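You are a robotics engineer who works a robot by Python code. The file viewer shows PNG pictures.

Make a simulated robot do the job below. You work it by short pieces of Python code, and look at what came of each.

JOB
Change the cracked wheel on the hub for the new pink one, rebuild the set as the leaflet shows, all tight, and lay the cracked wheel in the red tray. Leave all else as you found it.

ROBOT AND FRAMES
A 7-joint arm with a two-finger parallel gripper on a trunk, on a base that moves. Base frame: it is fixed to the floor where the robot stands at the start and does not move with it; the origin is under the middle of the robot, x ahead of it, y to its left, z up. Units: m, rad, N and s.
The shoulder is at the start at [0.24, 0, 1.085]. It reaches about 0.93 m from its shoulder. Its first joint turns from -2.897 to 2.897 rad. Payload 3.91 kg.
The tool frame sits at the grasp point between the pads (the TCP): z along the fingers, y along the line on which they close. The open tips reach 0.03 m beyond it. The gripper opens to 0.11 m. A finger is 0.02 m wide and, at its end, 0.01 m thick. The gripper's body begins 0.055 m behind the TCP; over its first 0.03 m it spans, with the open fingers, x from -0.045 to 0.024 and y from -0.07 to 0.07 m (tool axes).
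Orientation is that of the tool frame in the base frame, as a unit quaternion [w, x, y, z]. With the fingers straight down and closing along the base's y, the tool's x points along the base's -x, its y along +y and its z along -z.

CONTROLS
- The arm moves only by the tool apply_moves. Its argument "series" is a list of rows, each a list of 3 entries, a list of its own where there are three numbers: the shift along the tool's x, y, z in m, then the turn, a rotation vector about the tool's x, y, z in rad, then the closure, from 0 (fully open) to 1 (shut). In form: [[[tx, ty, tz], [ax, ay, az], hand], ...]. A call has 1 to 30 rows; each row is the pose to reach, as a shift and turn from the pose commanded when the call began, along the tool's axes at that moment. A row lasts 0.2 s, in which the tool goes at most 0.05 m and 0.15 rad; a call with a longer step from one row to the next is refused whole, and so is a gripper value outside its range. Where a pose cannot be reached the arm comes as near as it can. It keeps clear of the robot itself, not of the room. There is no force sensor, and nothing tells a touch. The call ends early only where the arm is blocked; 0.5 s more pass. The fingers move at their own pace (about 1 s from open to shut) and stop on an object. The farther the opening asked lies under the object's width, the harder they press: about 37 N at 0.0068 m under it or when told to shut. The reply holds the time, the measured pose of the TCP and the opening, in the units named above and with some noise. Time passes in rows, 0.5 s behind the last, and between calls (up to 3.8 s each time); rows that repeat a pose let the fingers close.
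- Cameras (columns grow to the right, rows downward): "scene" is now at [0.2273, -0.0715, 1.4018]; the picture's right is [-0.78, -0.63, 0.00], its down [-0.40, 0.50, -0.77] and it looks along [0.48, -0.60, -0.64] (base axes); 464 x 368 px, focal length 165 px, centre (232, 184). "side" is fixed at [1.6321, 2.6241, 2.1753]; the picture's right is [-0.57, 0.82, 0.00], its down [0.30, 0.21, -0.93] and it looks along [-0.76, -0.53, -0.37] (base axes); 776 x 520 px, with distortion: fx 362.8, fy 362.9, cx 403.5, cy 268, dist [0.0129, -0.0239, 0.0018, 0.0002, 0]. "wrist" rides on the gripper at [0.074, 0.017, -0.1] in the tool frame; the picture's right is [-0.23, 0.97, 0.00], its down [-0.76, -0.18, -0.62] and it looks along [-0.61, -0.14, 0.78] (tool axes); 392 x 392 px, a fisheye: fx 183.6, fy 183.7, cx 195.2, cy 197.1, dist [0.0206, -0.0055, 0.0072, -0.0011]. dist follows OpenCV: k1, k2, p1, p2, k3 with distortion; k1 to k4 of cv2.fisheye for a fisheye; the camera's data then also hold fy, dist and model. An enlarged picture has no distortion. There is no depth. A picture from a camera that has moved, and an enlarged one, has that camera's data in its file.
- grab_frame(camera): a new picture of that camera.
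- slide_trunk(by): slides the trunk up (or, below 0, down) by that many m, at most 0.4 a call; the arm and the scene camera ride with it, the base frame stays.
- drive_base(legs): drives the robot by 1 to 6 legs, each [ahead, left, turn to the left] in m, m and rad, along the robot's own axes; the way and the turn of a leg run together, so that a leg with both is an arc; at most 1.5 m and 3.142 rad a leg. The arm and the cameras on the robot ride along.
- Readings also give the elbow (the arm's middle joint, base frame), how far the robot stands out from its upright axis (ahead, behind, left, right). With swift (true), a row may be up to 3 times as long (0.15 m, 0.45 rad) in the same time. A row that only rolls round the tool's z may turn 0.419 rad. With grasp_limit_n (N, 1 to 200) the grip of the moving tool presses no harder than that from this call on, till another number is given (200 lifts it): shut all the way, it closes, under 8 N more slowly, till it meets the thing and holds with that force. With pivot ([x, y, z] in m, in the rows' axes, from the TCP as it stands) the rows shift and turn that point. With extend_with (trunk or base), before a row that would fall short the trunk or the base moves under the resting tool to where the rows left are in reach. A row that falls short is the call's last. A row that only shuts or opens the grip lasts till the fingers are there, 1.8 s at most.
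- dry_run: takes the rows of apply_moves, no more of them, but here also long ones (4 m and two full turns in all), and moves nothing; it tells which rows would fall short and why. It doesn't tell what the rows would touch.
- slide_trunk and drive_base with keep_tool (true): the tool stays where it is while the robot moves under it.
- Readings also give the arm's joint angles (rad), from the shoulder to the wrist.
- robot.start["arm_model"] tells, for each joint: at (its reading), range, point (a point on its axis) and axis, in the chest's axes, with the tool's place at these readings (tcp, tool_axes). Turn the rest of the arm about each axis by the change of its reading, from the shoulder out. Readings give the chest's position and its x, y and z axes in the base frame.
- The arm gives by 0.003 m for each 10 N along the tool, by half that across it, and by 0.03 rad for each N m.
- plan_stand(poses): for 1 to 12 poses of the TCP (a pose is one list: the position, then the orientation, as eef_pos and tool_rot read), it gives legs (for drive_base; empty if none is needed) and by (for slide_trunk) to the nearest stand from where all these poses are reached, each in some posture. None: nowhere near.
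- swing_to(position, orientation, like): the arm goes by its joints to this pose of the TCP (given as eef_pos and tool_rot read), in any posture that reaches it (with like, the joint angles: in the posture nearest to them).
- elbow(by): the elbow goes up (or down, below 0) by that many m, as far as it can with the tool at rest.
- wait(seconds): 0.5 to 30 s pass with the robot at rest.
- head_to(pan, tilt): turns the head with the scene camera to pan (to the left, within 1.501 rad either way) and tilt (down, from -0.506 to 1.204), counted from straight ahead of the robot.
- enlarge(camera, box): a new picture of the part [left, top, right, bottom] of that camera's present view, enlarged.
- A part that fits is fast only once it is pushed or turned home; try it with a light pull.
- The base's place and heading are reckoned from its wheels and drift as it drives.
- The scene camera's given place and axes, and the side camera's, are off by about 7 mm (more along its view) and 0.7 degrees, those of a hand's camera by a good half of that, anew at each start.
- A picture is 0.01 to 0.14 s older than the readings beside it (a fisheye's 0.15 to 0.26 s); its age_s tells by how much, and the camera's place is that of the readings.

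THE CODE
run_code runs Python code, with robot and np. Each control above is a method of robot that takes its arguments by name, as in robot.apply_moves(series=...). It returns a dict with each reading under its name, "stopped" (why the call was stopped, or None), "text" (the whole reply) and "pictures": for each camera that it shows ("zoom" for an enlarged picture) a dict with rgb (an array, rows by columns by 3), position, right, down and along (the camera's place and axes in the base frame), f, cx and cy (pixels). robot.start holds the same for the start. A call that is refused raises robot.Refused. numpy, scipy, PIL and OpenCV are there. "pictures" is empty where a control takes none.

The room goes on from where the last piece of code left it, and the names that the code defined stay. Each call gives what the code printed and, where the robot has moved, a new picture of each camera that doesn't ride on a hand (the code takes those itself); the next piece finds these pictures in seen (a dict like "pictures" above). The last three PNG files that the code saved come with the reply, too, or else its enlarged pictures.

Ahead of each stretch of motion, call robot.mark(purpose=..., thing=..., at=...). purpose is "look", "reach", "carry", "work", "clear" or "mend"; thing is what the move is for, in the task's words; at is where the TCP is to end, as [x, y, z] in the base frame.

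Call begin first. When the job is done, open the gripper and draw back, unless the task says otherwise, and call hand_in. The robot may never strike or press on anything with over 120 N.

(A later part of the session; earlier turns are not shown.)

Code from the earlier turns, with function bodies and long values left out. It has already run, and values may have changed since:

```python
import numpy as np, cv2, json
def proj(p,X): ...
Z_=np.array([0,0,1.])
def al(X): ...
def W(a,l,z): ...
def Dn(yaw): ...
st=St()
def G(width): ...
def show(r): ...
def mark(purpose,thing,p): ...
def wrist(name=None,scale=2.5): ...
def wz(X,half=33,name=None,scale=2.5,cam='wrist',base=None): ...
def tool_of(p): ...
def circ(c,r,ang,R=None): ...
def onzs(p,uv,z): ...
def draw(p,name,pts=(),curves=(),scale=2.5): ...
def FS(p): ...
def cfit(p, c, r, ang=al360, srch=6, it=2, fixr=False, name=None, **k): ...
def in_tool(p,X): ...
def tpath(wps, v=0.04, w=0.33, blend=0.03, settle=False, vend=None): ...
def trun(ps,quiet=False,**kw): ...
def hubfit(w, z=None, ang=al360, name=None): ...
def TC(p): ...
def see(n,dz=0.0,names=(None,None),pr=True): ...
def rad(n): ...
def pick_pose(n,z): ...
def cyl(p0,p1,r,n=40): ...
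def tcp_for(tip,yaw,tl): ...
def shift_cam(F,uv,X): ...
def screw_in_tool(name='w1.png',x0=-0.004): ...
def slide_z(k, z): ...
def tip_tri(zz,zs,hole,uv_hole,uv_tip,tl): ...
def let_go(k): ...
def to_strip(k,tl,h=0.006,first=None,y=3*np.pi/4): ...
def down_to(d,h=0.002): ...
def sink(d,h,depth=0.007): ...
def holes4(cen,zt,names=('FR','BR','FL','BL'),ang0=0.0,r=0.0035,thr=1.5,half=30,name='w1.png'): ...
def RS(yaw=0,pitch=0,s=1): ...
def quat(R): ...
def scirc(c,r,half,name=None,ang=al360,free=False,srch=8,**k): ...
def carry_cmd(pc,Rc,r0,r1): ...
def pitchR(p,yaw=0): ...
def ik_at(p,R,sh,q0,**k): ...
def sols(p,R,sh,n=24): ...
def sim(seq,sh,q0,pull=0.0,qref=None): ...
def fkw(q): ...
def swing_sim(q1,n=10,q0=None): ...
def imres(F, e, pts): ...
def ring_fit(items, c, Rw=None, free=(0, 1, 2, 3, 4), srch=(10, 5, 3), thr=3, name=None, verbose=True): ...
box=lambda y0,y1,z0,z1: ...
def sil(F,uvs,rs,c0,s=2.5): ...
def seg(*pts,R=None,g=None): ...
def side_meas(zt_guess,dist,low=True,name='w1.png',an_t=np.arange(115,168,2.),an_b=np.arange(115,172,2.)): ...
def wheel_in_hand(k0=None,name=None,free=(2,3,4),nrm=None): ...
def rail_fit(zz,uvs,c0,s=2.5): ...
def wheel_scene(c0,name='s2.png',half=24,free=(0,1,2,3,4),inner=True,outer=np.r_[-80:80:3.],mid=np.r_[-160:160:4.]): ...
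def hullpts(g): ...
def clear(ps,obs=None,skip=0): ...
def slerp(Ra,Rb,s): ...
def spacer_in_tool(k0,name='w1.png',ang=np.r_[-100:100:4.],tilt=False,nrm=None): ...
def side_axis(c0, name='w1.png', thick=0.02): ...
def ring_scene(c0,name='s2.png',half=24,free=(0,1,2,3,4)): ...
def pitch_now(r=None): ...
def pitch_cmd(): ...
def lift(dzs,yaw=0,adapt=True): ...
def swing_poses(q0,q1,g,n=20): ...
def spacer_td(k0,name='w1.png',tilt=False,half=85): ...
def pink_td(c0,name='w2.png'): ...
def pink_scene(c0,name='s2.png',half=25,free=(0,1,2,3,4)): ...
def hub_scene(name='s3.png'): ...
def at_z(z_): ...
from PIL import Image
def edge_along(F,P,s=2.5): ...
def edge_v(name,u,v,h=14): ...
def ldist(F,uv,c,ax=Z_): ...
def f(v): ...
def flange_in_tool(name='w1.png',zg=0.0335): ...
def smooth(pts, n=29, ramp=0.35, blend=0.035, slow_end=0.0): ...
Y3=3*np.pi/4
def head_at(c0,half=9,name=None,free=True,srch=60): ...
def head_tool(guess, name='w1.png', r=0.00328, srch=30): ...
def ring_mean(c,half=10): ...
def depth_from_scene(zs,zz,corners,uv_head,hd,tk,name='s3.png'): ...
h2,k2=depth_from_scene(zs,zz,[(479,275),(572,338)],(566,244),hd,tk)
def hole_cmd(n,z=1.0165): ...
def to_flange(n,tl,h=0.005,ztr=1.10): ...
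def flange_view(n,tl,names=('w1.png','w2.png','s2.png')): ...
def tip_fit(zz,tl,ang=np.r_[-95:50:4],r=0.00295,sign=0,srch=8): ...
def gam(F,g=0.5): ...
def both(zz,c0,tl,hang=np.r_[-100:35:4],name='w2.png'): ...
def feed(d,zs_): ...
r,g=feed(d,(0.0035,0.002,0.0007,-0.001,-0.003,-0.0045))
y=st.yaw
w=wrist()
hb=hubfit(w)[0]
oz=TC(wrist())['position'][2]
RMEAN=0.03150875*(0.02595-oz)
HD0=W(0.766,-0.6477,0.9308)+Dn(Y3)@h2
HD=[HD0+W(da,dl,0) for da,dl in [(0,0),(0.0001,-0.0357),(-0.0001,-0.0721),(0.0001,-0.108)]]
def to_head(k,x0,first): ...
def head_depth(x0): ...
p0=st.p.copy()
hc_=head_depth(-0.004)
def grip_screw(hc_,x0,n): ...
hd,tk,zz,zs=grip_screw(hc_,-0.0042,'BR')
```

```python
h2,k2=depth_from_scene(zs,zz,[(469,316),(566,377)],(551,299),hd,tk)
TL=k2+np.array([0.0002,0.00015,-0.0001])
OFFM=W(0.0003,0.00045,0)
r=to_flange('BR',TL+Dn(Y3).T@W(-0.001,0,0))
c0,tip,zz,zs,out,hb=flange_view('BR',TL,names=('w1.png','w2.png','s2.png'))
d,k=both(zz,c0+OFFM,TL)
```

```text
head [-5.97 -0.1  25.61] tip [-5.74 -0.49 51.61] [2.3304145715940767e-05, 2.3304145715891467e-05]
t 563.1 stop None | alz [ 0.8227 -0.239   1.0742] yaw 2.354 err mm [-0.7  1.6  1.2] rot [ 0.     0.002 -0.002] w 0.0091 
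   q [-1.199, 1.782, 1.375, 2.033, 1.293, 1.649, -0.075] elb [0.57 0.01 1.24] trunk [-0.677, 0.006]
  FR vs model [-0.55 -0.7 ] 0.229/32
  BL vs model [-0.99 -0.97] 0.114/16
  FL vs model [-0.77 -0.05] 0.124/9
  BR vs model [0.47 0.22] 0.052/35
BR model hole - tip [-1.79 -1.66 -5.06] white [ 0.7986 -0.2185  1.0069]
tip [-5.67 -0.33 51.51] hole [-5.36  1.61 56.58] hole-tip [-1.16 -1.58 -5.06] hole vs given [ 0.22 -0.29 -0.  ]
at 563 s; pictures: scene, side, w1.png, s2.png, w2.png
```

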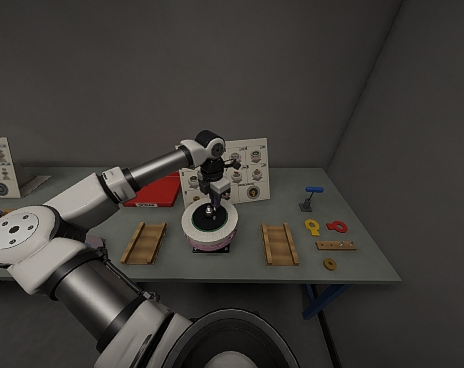

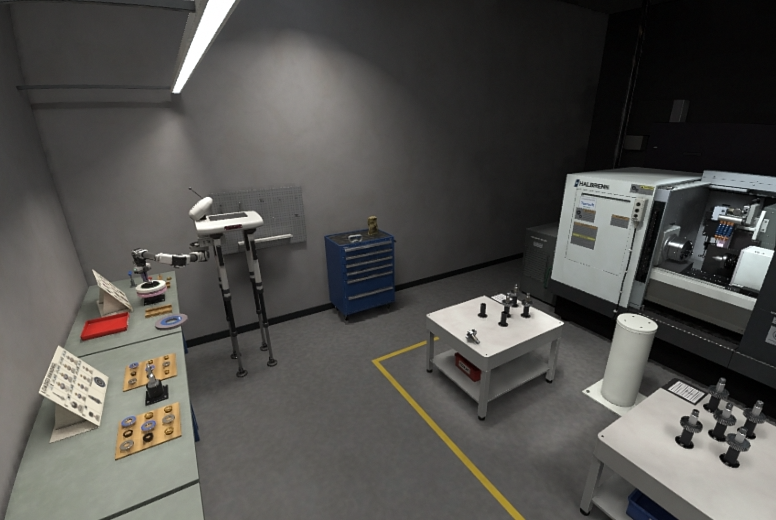

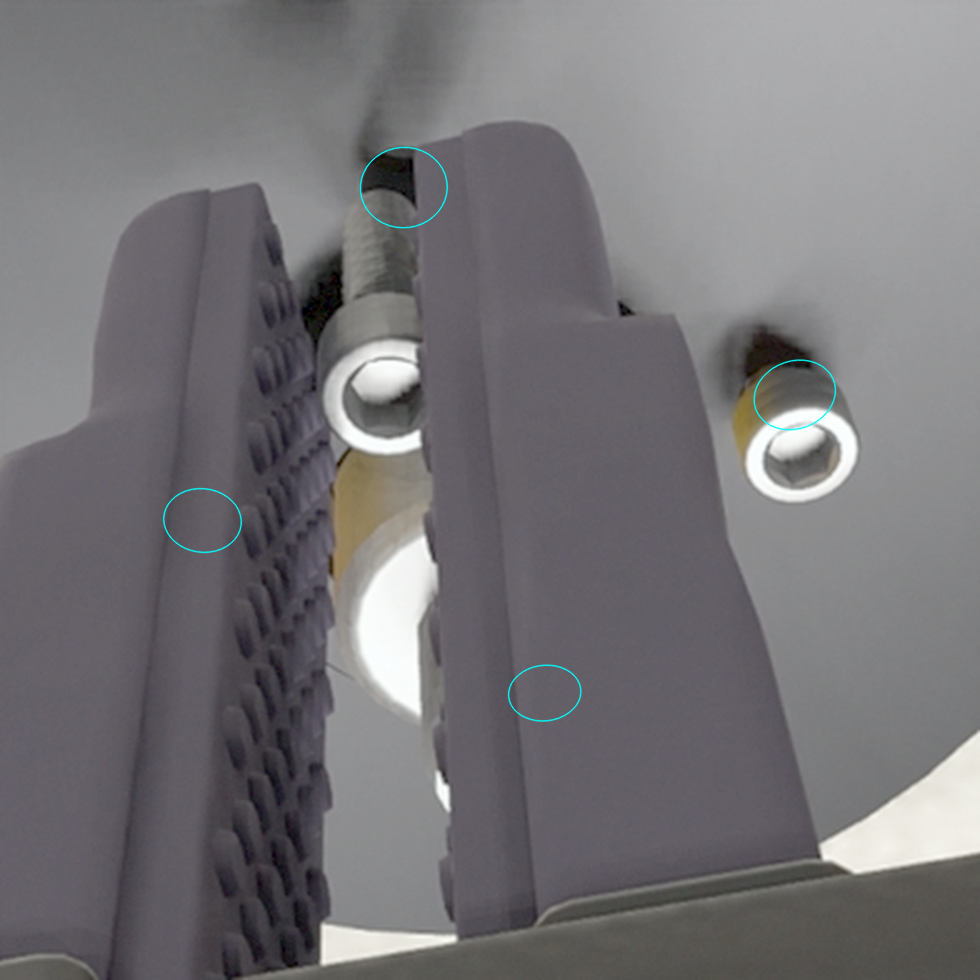

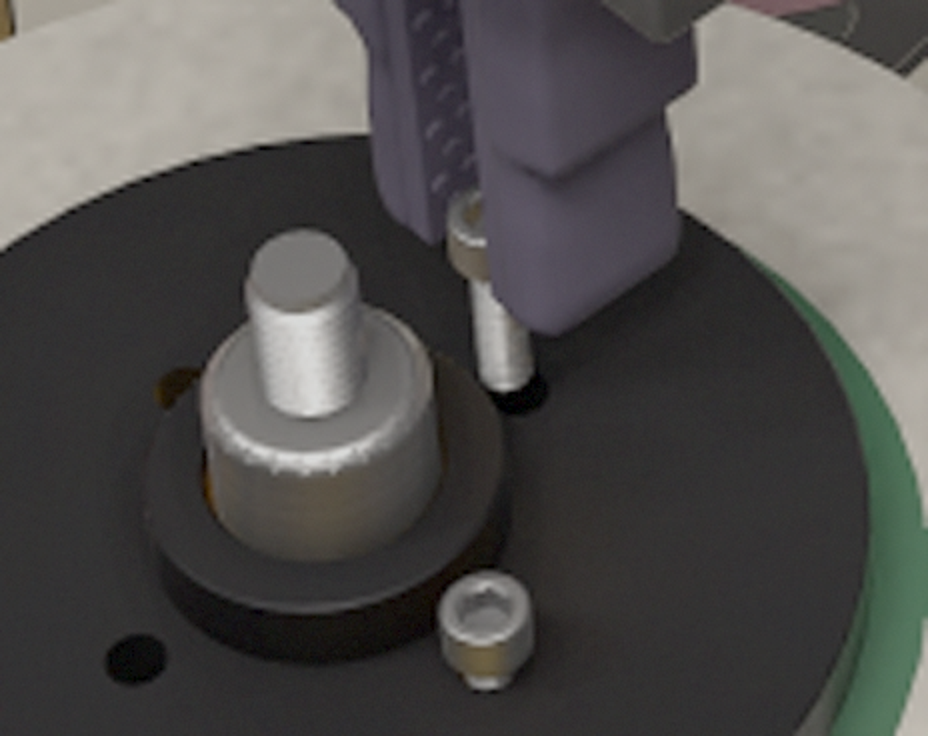

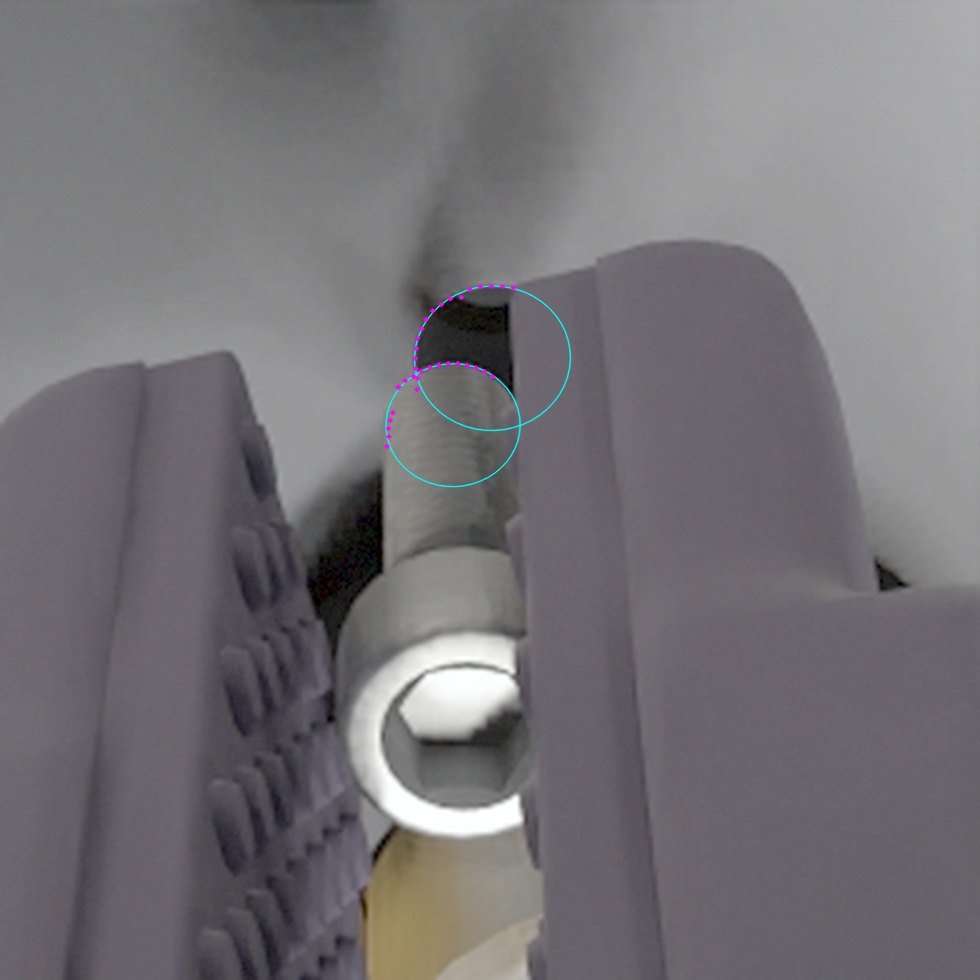

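```python
t,R=tool_of(zz); hole=t+R@k+d; Fs=FS(zs)
a=cfit(gam(Fs),onzs(Fs,np.array([[520/2,392/2]]),hole[2])[0],0.0035,ang=np.r_[150:330:6],srch=5,it=3,fixr=True,sign=1,thr=0.6); print(a[2:],proj(Fs,a[0])*2)
Fs2=shift_cam(Fs,proj(Fs,a[0])[0],hole)
tip=t+R@k
draw(gam(Fs2,0.6),'s2.png',curves=[c@R.T+t for c in cyl(k-[0,0,0.026],k-[0,0,0.02],0.005)+cyl(k-[0,0,0.02],k,0.003)]+[circ(hole,0.0035,np.linspace(0,6.29,40))],scale=2.5)
print(proj(Fs2,tip)*2,proj(Fs2,hole)*2)
```

```text
(6.062760515022133e-05, 30) [[517.6325 391.2654]]
[[501.5227 353.8907]] [[517.6325 391.2654]]
at 563 s; pictures: s2.png
```

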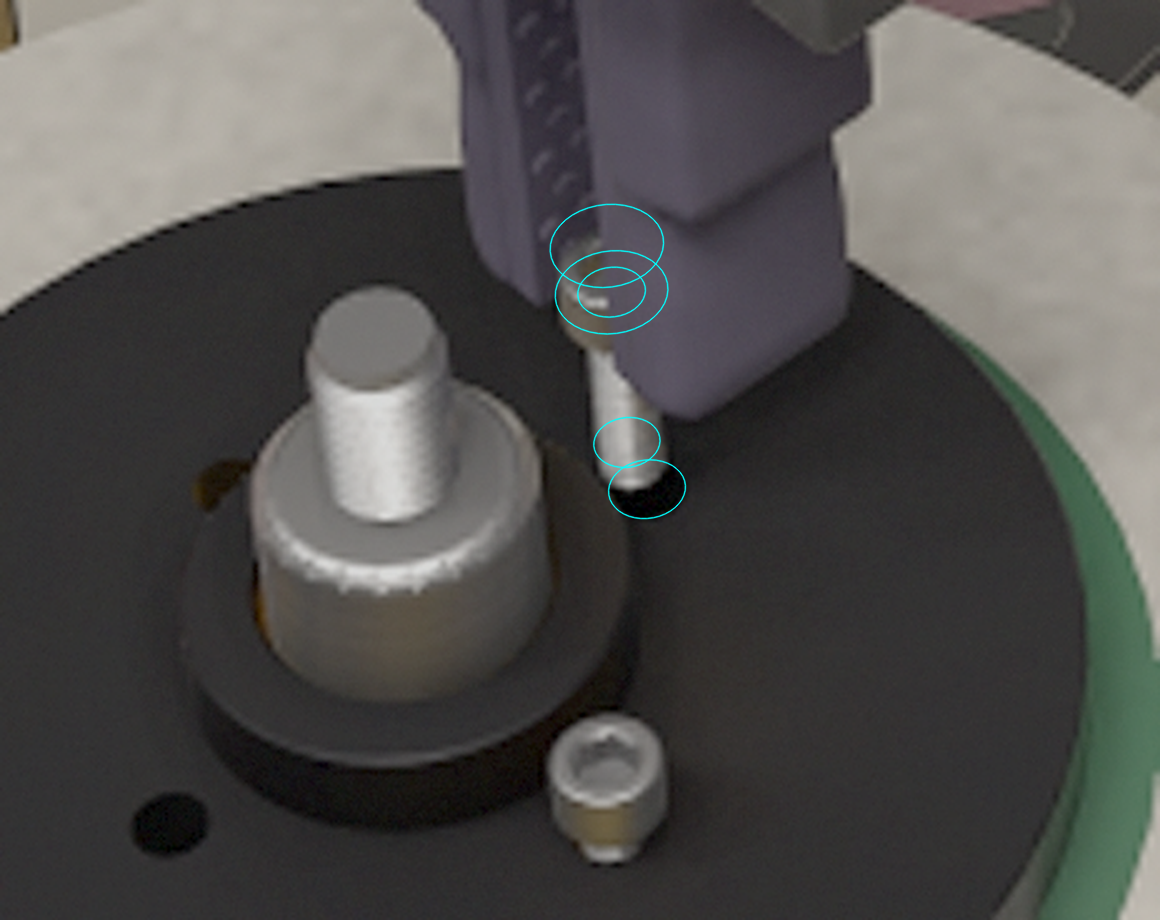

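```python
print(zz.get('age_s'),zs.get('age_s'), [k_ for k_ in zz.keys()])
c0,tip,zz,zs,out,hb=flange_view('BR',TL,names=('w1.png','w2.png','s2.png'))
d,k=both(zz,c0+OFFM,TL)
def scene_check(zz,zs,k,d,uv=None,ang=np.r_[150:330:6],name='s2.png'):
    t,R=tool_of(zz); hole=t+R@k+d; Fs=FS(zs)
    if uv is None or len(uv)==2:
        c=hole if uv is None else onzs(Fs,np.array([uv])/2,hole[2])[0]
        a=cfit(gam(Fs),c,0.0035,ang=ang,srch=5,it=3,fixr=True,sign=1,thr=0.6); Fs2=shift_cam(Fs,proj(Fs,a[0])[0],hole)
    draw(gam(Fs2,0.6),name,curves=[c@R.T+t for c in cyl(k-[0,0,0.026],k-[0,0,0.02],0.005)+cyl(k-[0,0,0.02],k,0.003)]+[circ(hole,0.0035,np.linspace(0,6.29,40)),circ(hb+Z_*0.0527+W(0.0003,0.0003,0),0.005,np.linspace(0,6.29,40)),circ(hb+Z_*0.0203+W(0.0003,0.0003,0),0.02,np.linspace(0,6.29,60)),circ(hb+Z_*0.0103+W(-0.019,0.0195,0),0.0035,np.linspace(0,6.29,40))],scale=2.5)
    return Fs2
print(proj(FS(zs),c0)*2)
im=Image.fromarray(gam(zs,0.6)['rgb']); im.resize((im.width*2,im.height*2),Image.BICUBIC).save('s3.png')
```

```text
0.161 0.038 ['position', 'right', 'down', 'along', 'f', 'cx', 'cy', 'age_s', 'rgb', 'cmd', 'meas']
  FR vs model [-0.58 -0.74] 0.253/32
  BL vs model [-0.91 -0.35] 0.248/9
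  FL vs model [-0.63 -0.24] 0.107/10
  BR vs model [0.48 0.21] 0.043/33
BR model hole - tip [-1.78 -1.66 -5.06] white [ 0.7986 -0.2185  1.0069]
tip [-5.66 -0.35 51.51] hole [-5.35  1.61 56.57] hole-tip [-1.18 -1.6  -5.06] hole vs given [ 0.22 -0.29 -0.  ]
[[522.8004 420.2624]]
at 563 s; pictures: s2.png, w2.png, s3.png
```

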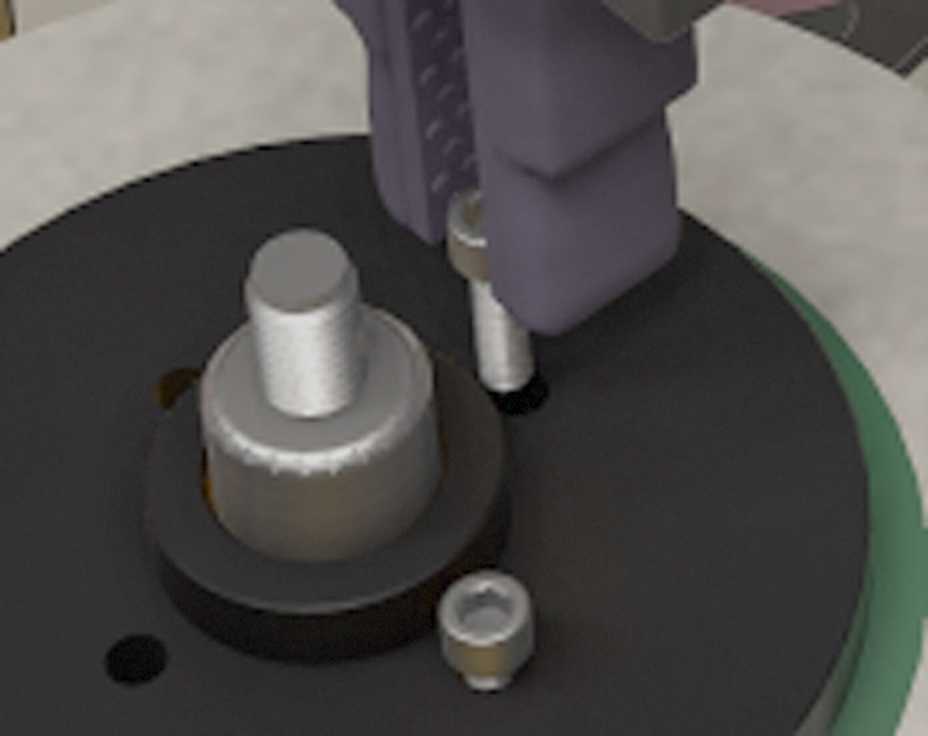

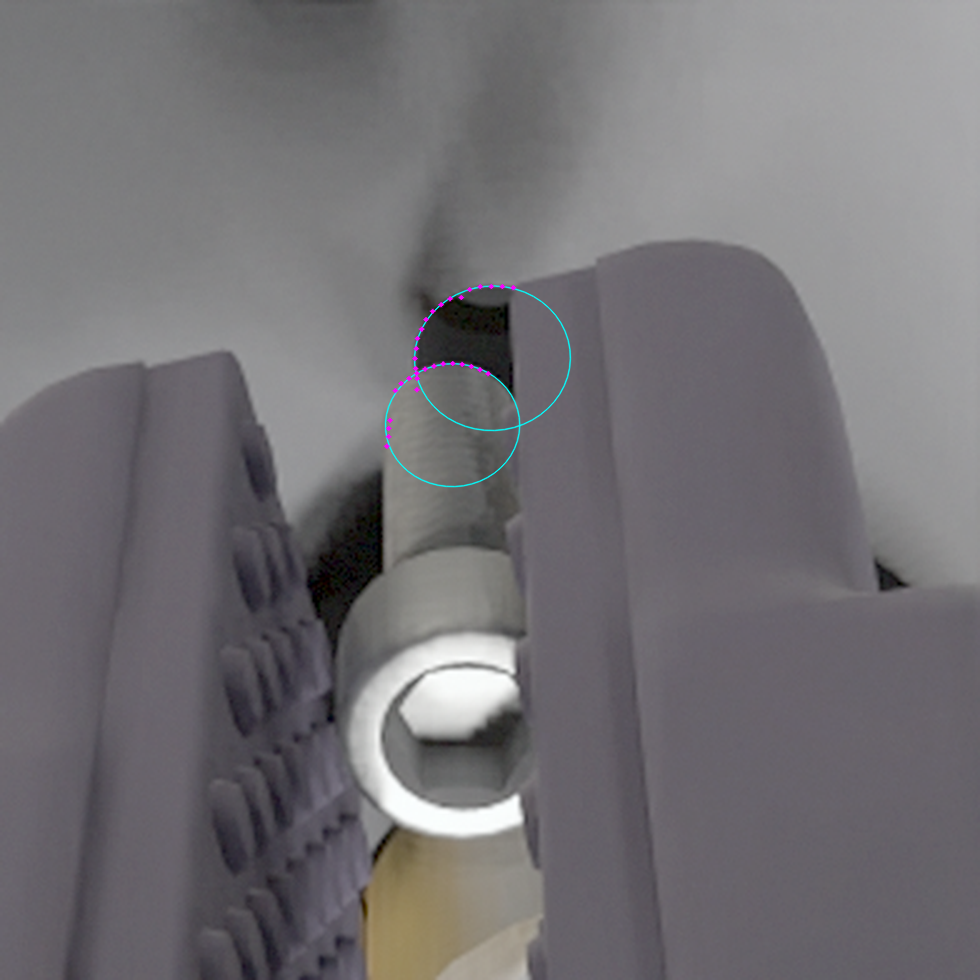

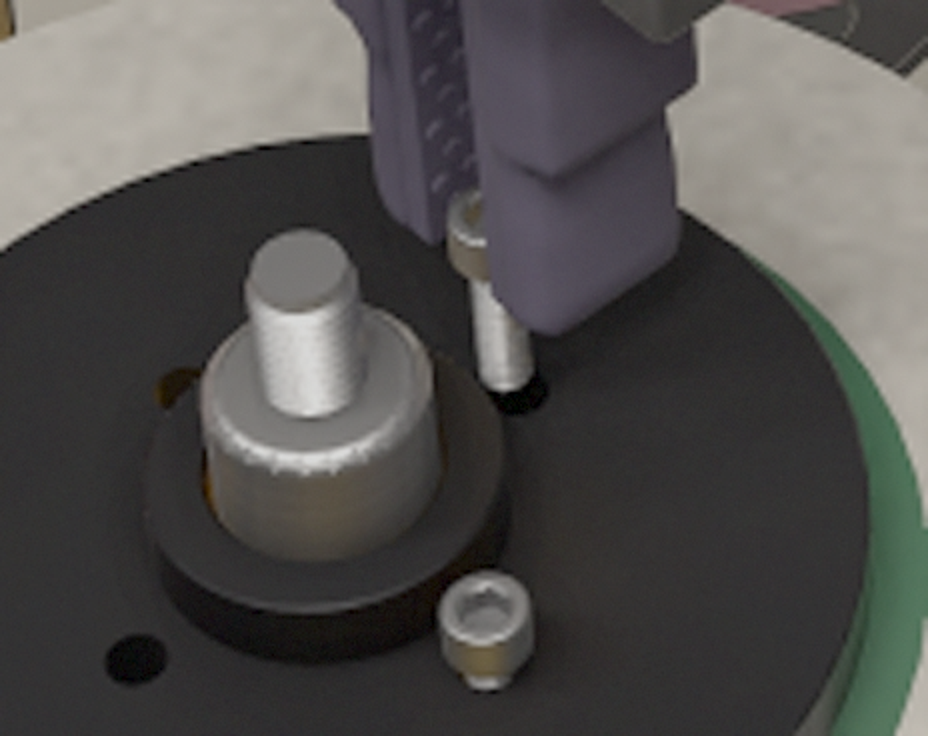

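```python
Fs2=scene_check(zz,zs,k,d,uv=(518,391))
t,R=tool_of(zz)
cur=[np.array([[x,y,0.0316] for x,y in [(-0.0097,0.015),(-0.0097,0.0052),(0.0097,0.0052),(0.0097,0.015),(-0.0097,0.015)]])@R.T+t,np.array([[x,y,0.0316] for x,y in [(-0.0097,-0.0154),(-0.0097,-0.0056),(0.0097,-0.0056)]])@R.T+t]
cur+=[circ(hb+Z_*0.0527+W(0.0003,0.0003,0),0.005,np.linspace(0,6.29,40)),circ(hb+Z_*0.0203+W(0.0003,0.0003,0),0.02,np.linspace(0,6.29,60)),circ(hb+Z_*0.0103+W(0.0003,0.0003,0),0.06,np.linspace(0,6.29,90))]
draw(gam(Fs2,0.6),'s3.png',curves=cur,scale=2.5)
w=wrist(); a=hubfit(w,name='w1.png'); print(al(a[0]),a[1:]); print(al(tool_of(w)[0]),al(tool_of(zz)[0]))
```

```text
[ 0.7986 -0.2185  1.0069] (0.1, 7.604270425107251e-05, 51)
[ 0.8236 -0.24    1.0738] [ 0.8236 -0.24    1.0738]
at 563 s; pictures: s2.png, s3.png, w1.png
```

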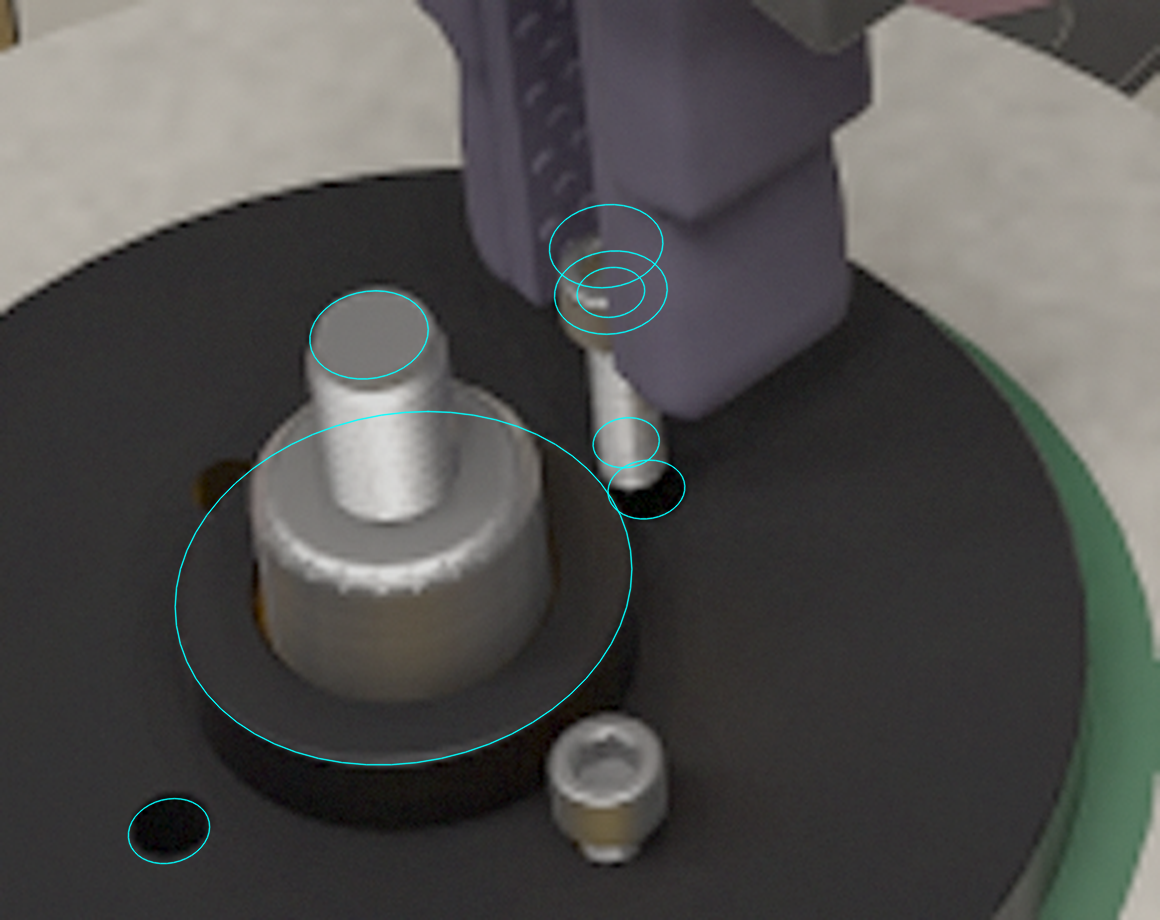

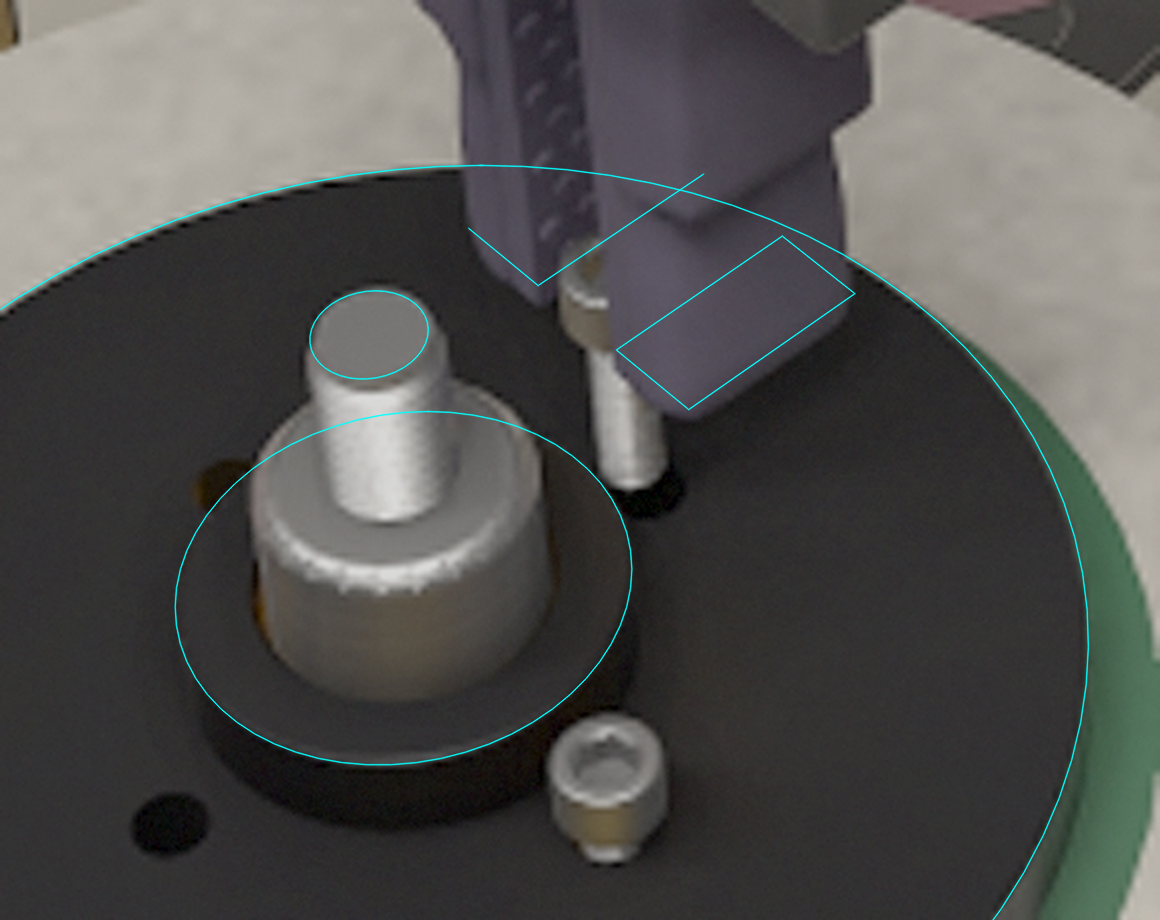

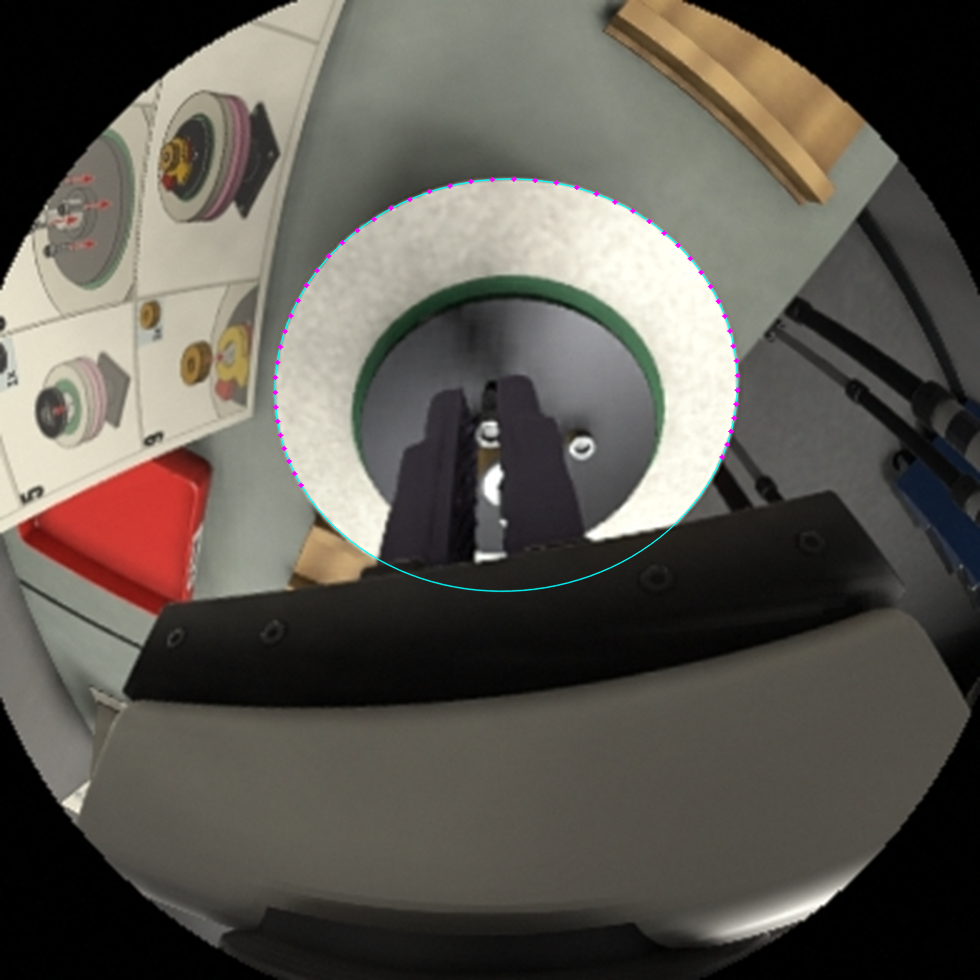

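```python
r=robot.wait(seconds=0.5); st.last=r; show(r)
c0,tip,zz,zs,out,hb=flange_view('BR',TL,names=('w1.png','w2.png','s2.png'))
d,k=both(zz,c0+OFFM,TL)
Fs=FS(zs); print(proj(Fs,c0)*2)
Fs2=scene_check(zz,zs,k,d,uv=proj(Fs,W(0.8013+0.0191,-0.2179-0.0191,1.0185))[0]*2)
```

```text
t 563.6 stop None | alz [ 0.8227 -0.239   1.0746] yaw 2.357 err mm [-0.7  1.6  1.6] rot [0.    0.    0.001] w 0.0091 
   q [-1.199, 1.782, 1.374, 2.033, 1.293, 1.649, -0.075] elb [0.57 0.01 1.24] trunk [-0.677, 0.006]
  FR vs model [-0.4  -0.67] 0.184/34
  BL vs model [-1.09 -0.02] 0.114/10
  FL vs model [ 1.83 -0.46] 0.148/16
  BR vs model [0.59 0.25] 0.074/26
BR model hole - tip [-1.48 -1.31 -3.26] white [ 0.799  -0.2183  1.0091]
tip [-5.69 -0.25 51.51] hole [-6.08  0.73 54.77] hole-tip [-0.98 -0.42 -3.26] hole vs given [0.03 0.49 0.  ]
[[522.4239 421.0702]]
at 564 s; pictures: scene, side, w1.png, w2.png, s2.png
```

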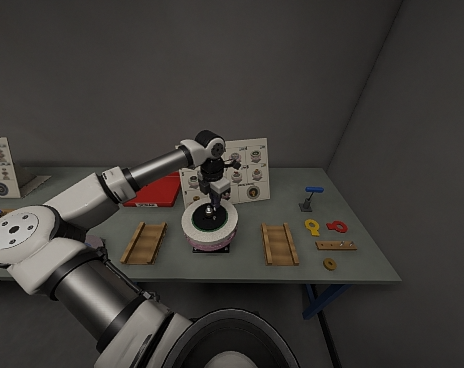

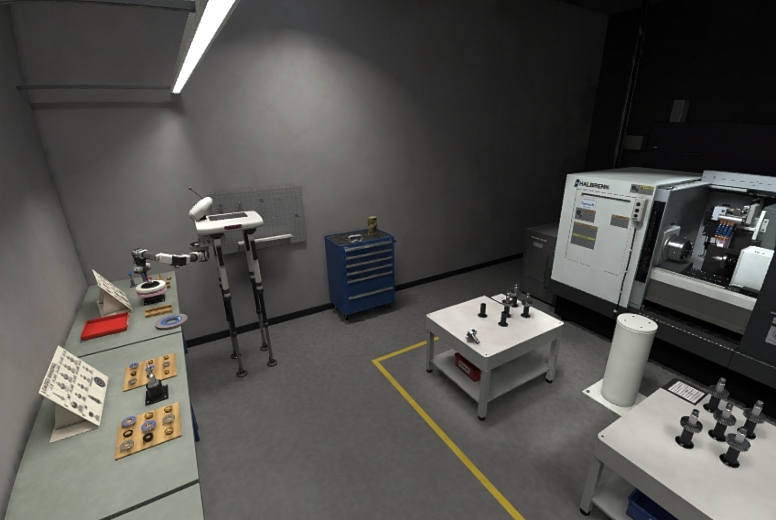

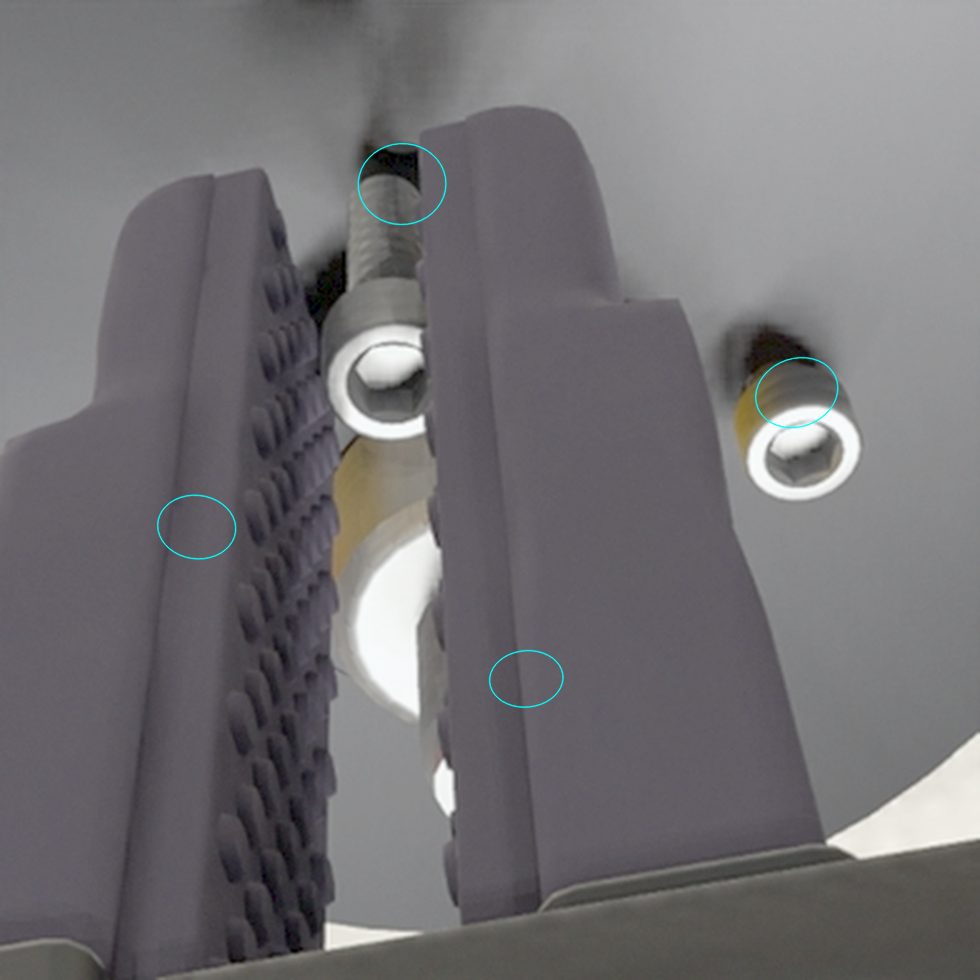

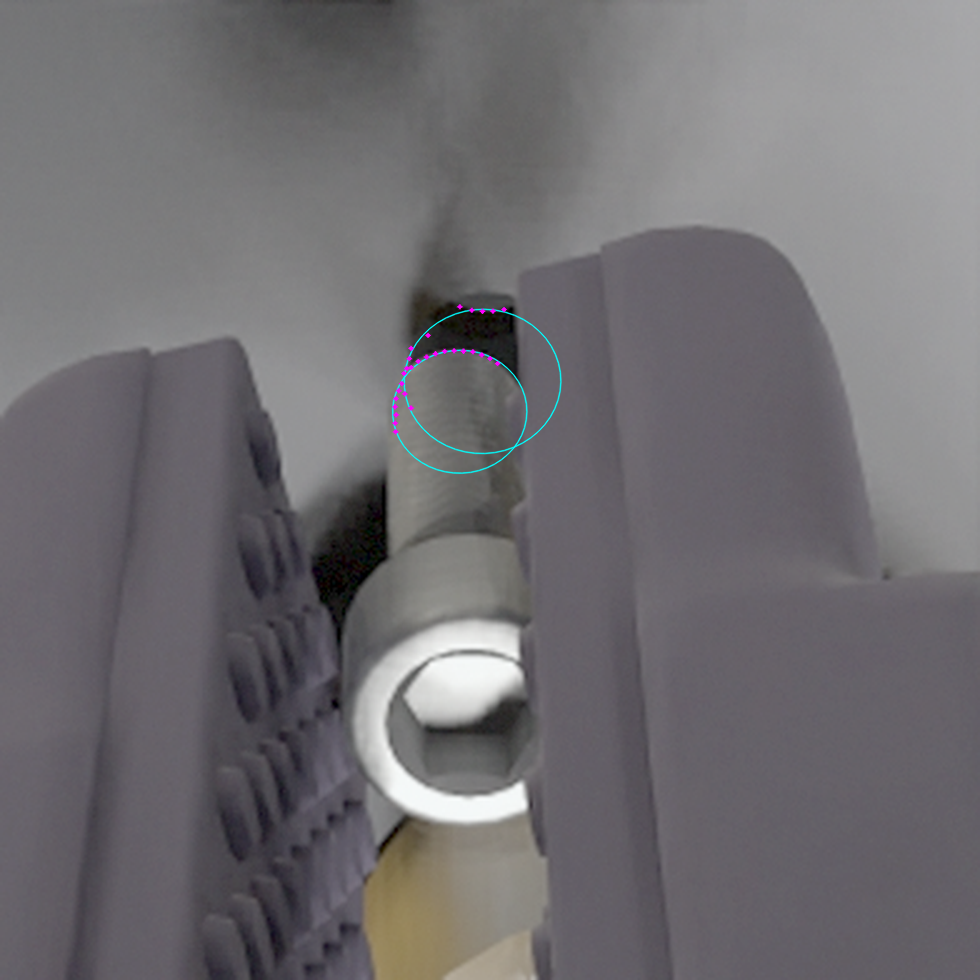

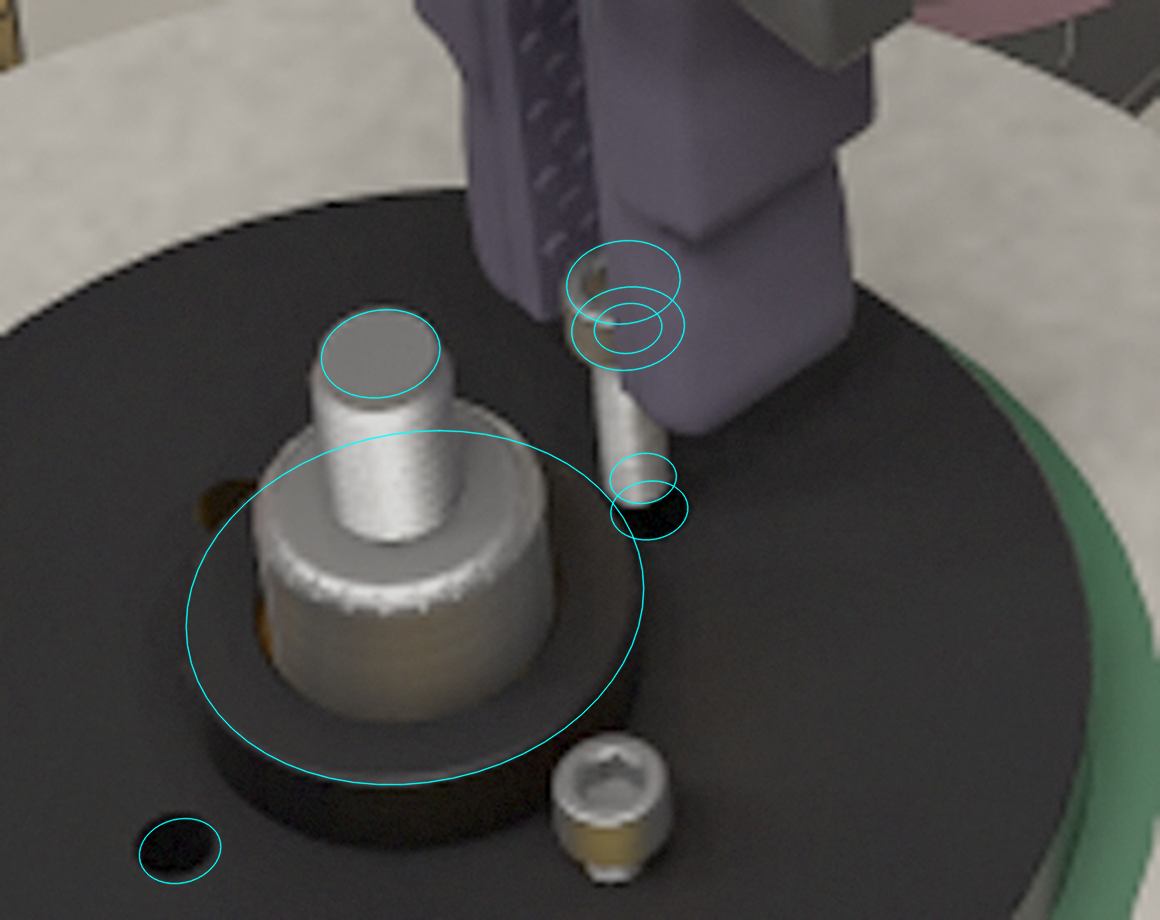

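```python
d=W(-0.00072,-0.0012,-0.00315)
mark('work','socket screw',st.p+d-Z_*0.015)
def head_img(name,x0):
    w=wrist(); t,R=tool_of(w); z=wz(t+R@np.array([x0,0,0.038]),16); T=TC(z); I=np.eye(3)
    draw(gam(T,0.7),name,curves=[circ(h2,0.005,np.linspace(0,6.29,50),I),circ(h2,0.0033,np.linspace(0,6.29,50),I)])
    hb=hubfit(w)[0]; print('flange top in tool z %.4f'%in_tool(w,hb+Z_*0.0103)[2],'white',al(hb))
r,g=feed(d,(0.0024,0.0014,0.0003,-0.0015,-0.0035,-0.005))
head_img('w1.png',-0.005)
```

```text
t 565.2 stop None | alz [ 0.8228 -0.2414  1.066 ] yaw 2.357 err mm [0.2 0.4 1.1] rot [0.    0.    0.001] w 0.0091 
   q [-1.196, 1.773, 1.389, 2.04, 1.307, 1.637, -0.082] elb [0.57 0.01 1.24] trunk [-0.677, 0.006]
flange top in tool z 0.0480 white [ 0.7997 -0.219   1.009 ]
at 565 s; pictures: scene, side, w1.png
```

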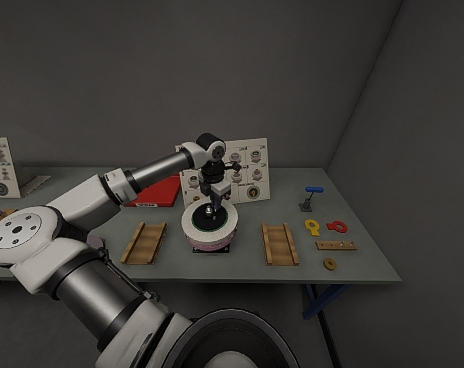

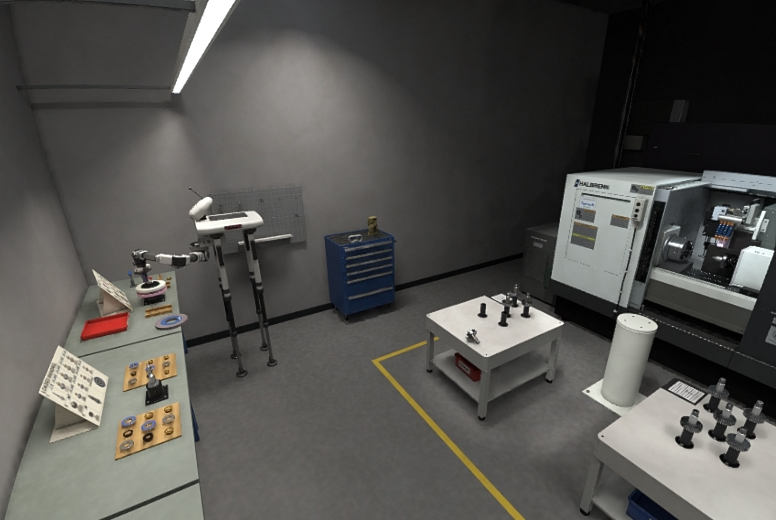

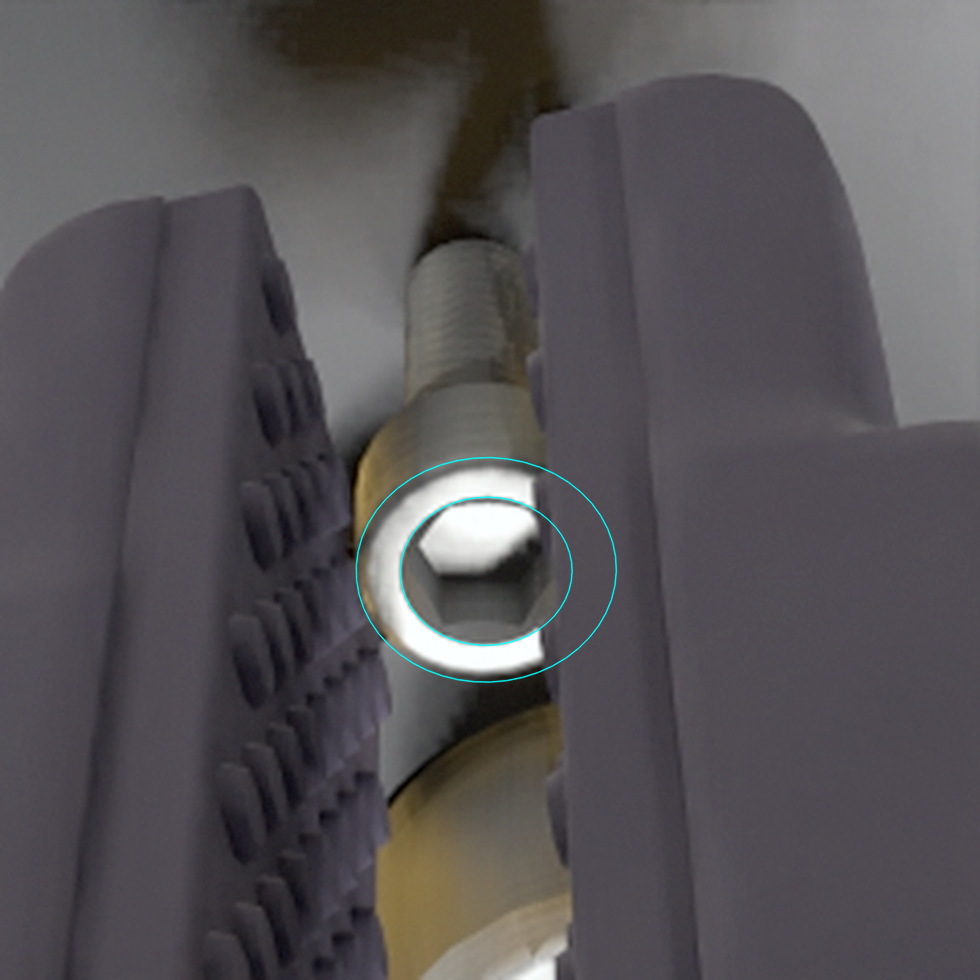

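```python
def home_screw(n,g):
    y=st.yaw
    r=trun([(g-Z_*z,y,1.0) for z in (0.008,0.0115,0.0142,0.0155)],quiet=True)
    mark('clear','socket screw',st.p+Z_*0.03)
    r=trun([(st.p.copy(),y,G(0.02))],quiet=True)
    return see(n,0.004,names=('w2.png',None))
e=home_screw('BR',g)
p0=st.p.copy()
def to_head(k,x0,first):
    g=tcp_for(HD[k],Y3,np.array([x0,0,0.0255]))+W(0,-0.0008,0.0005); y0=st.yaw; gg=G(0.022)
    mark('reach','socket screw',g)
    wp=first+[(W(0.772,-0.42,1.085),y0+(Y3-y0)*0.45,gg),(g+W(0,0.04,0.07),Y3,gg),(g+Z_*0.025,Y3,gg,0.025),(g,Y3,gg,0.010)]
    ps=tpath(wp,blend=0.018,settle=True); return trun(ps+[ps[-1]])
r=to_head(2,0.0045,[(p0+Z_*0.02,st.yaw,G(0.021),0.015),(p0+W(0,-0.04,0.04),st.yaw,G(0.022))])
hc_=head_depth(0.0045)
```

```text
BR socket-tip mm [-2.67  2.3  63.09] model [-3.28  2.24 63.09] rise? 3.5 fit 0.02/34 white [ 0.7978 -0.219   1.0088] tool-cmd [-0.4 -1.   1.3] tilt [0.0005 0.0021 0.0004]
t 571.7 stop None | alz [ 0.7585 -0.715   0.9353] yaw 2.357 err mm [-1.4 -0.6  3.1] rot [-0.004  0.003  0.001] w 0.022 
   q [0.063, 1.745, 1.787, 1.646, 1.407, 1.344, -0.881] elb [ 0.76 -0.36  1.21] trunk [-0.677, 0.006]
head in tool [ 3.91 -0.37 24.78] 72 res 0.0099
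rings [ 3.91 -0.38 24.78] 3.2789852050334156 4.408038620615559 mean 3.8435119128244875 angular 0.03191892689267709
head [ 4.12 -0.33 24.39]
at 572 s; pictures: scene, side, w2.png, w1.png
```

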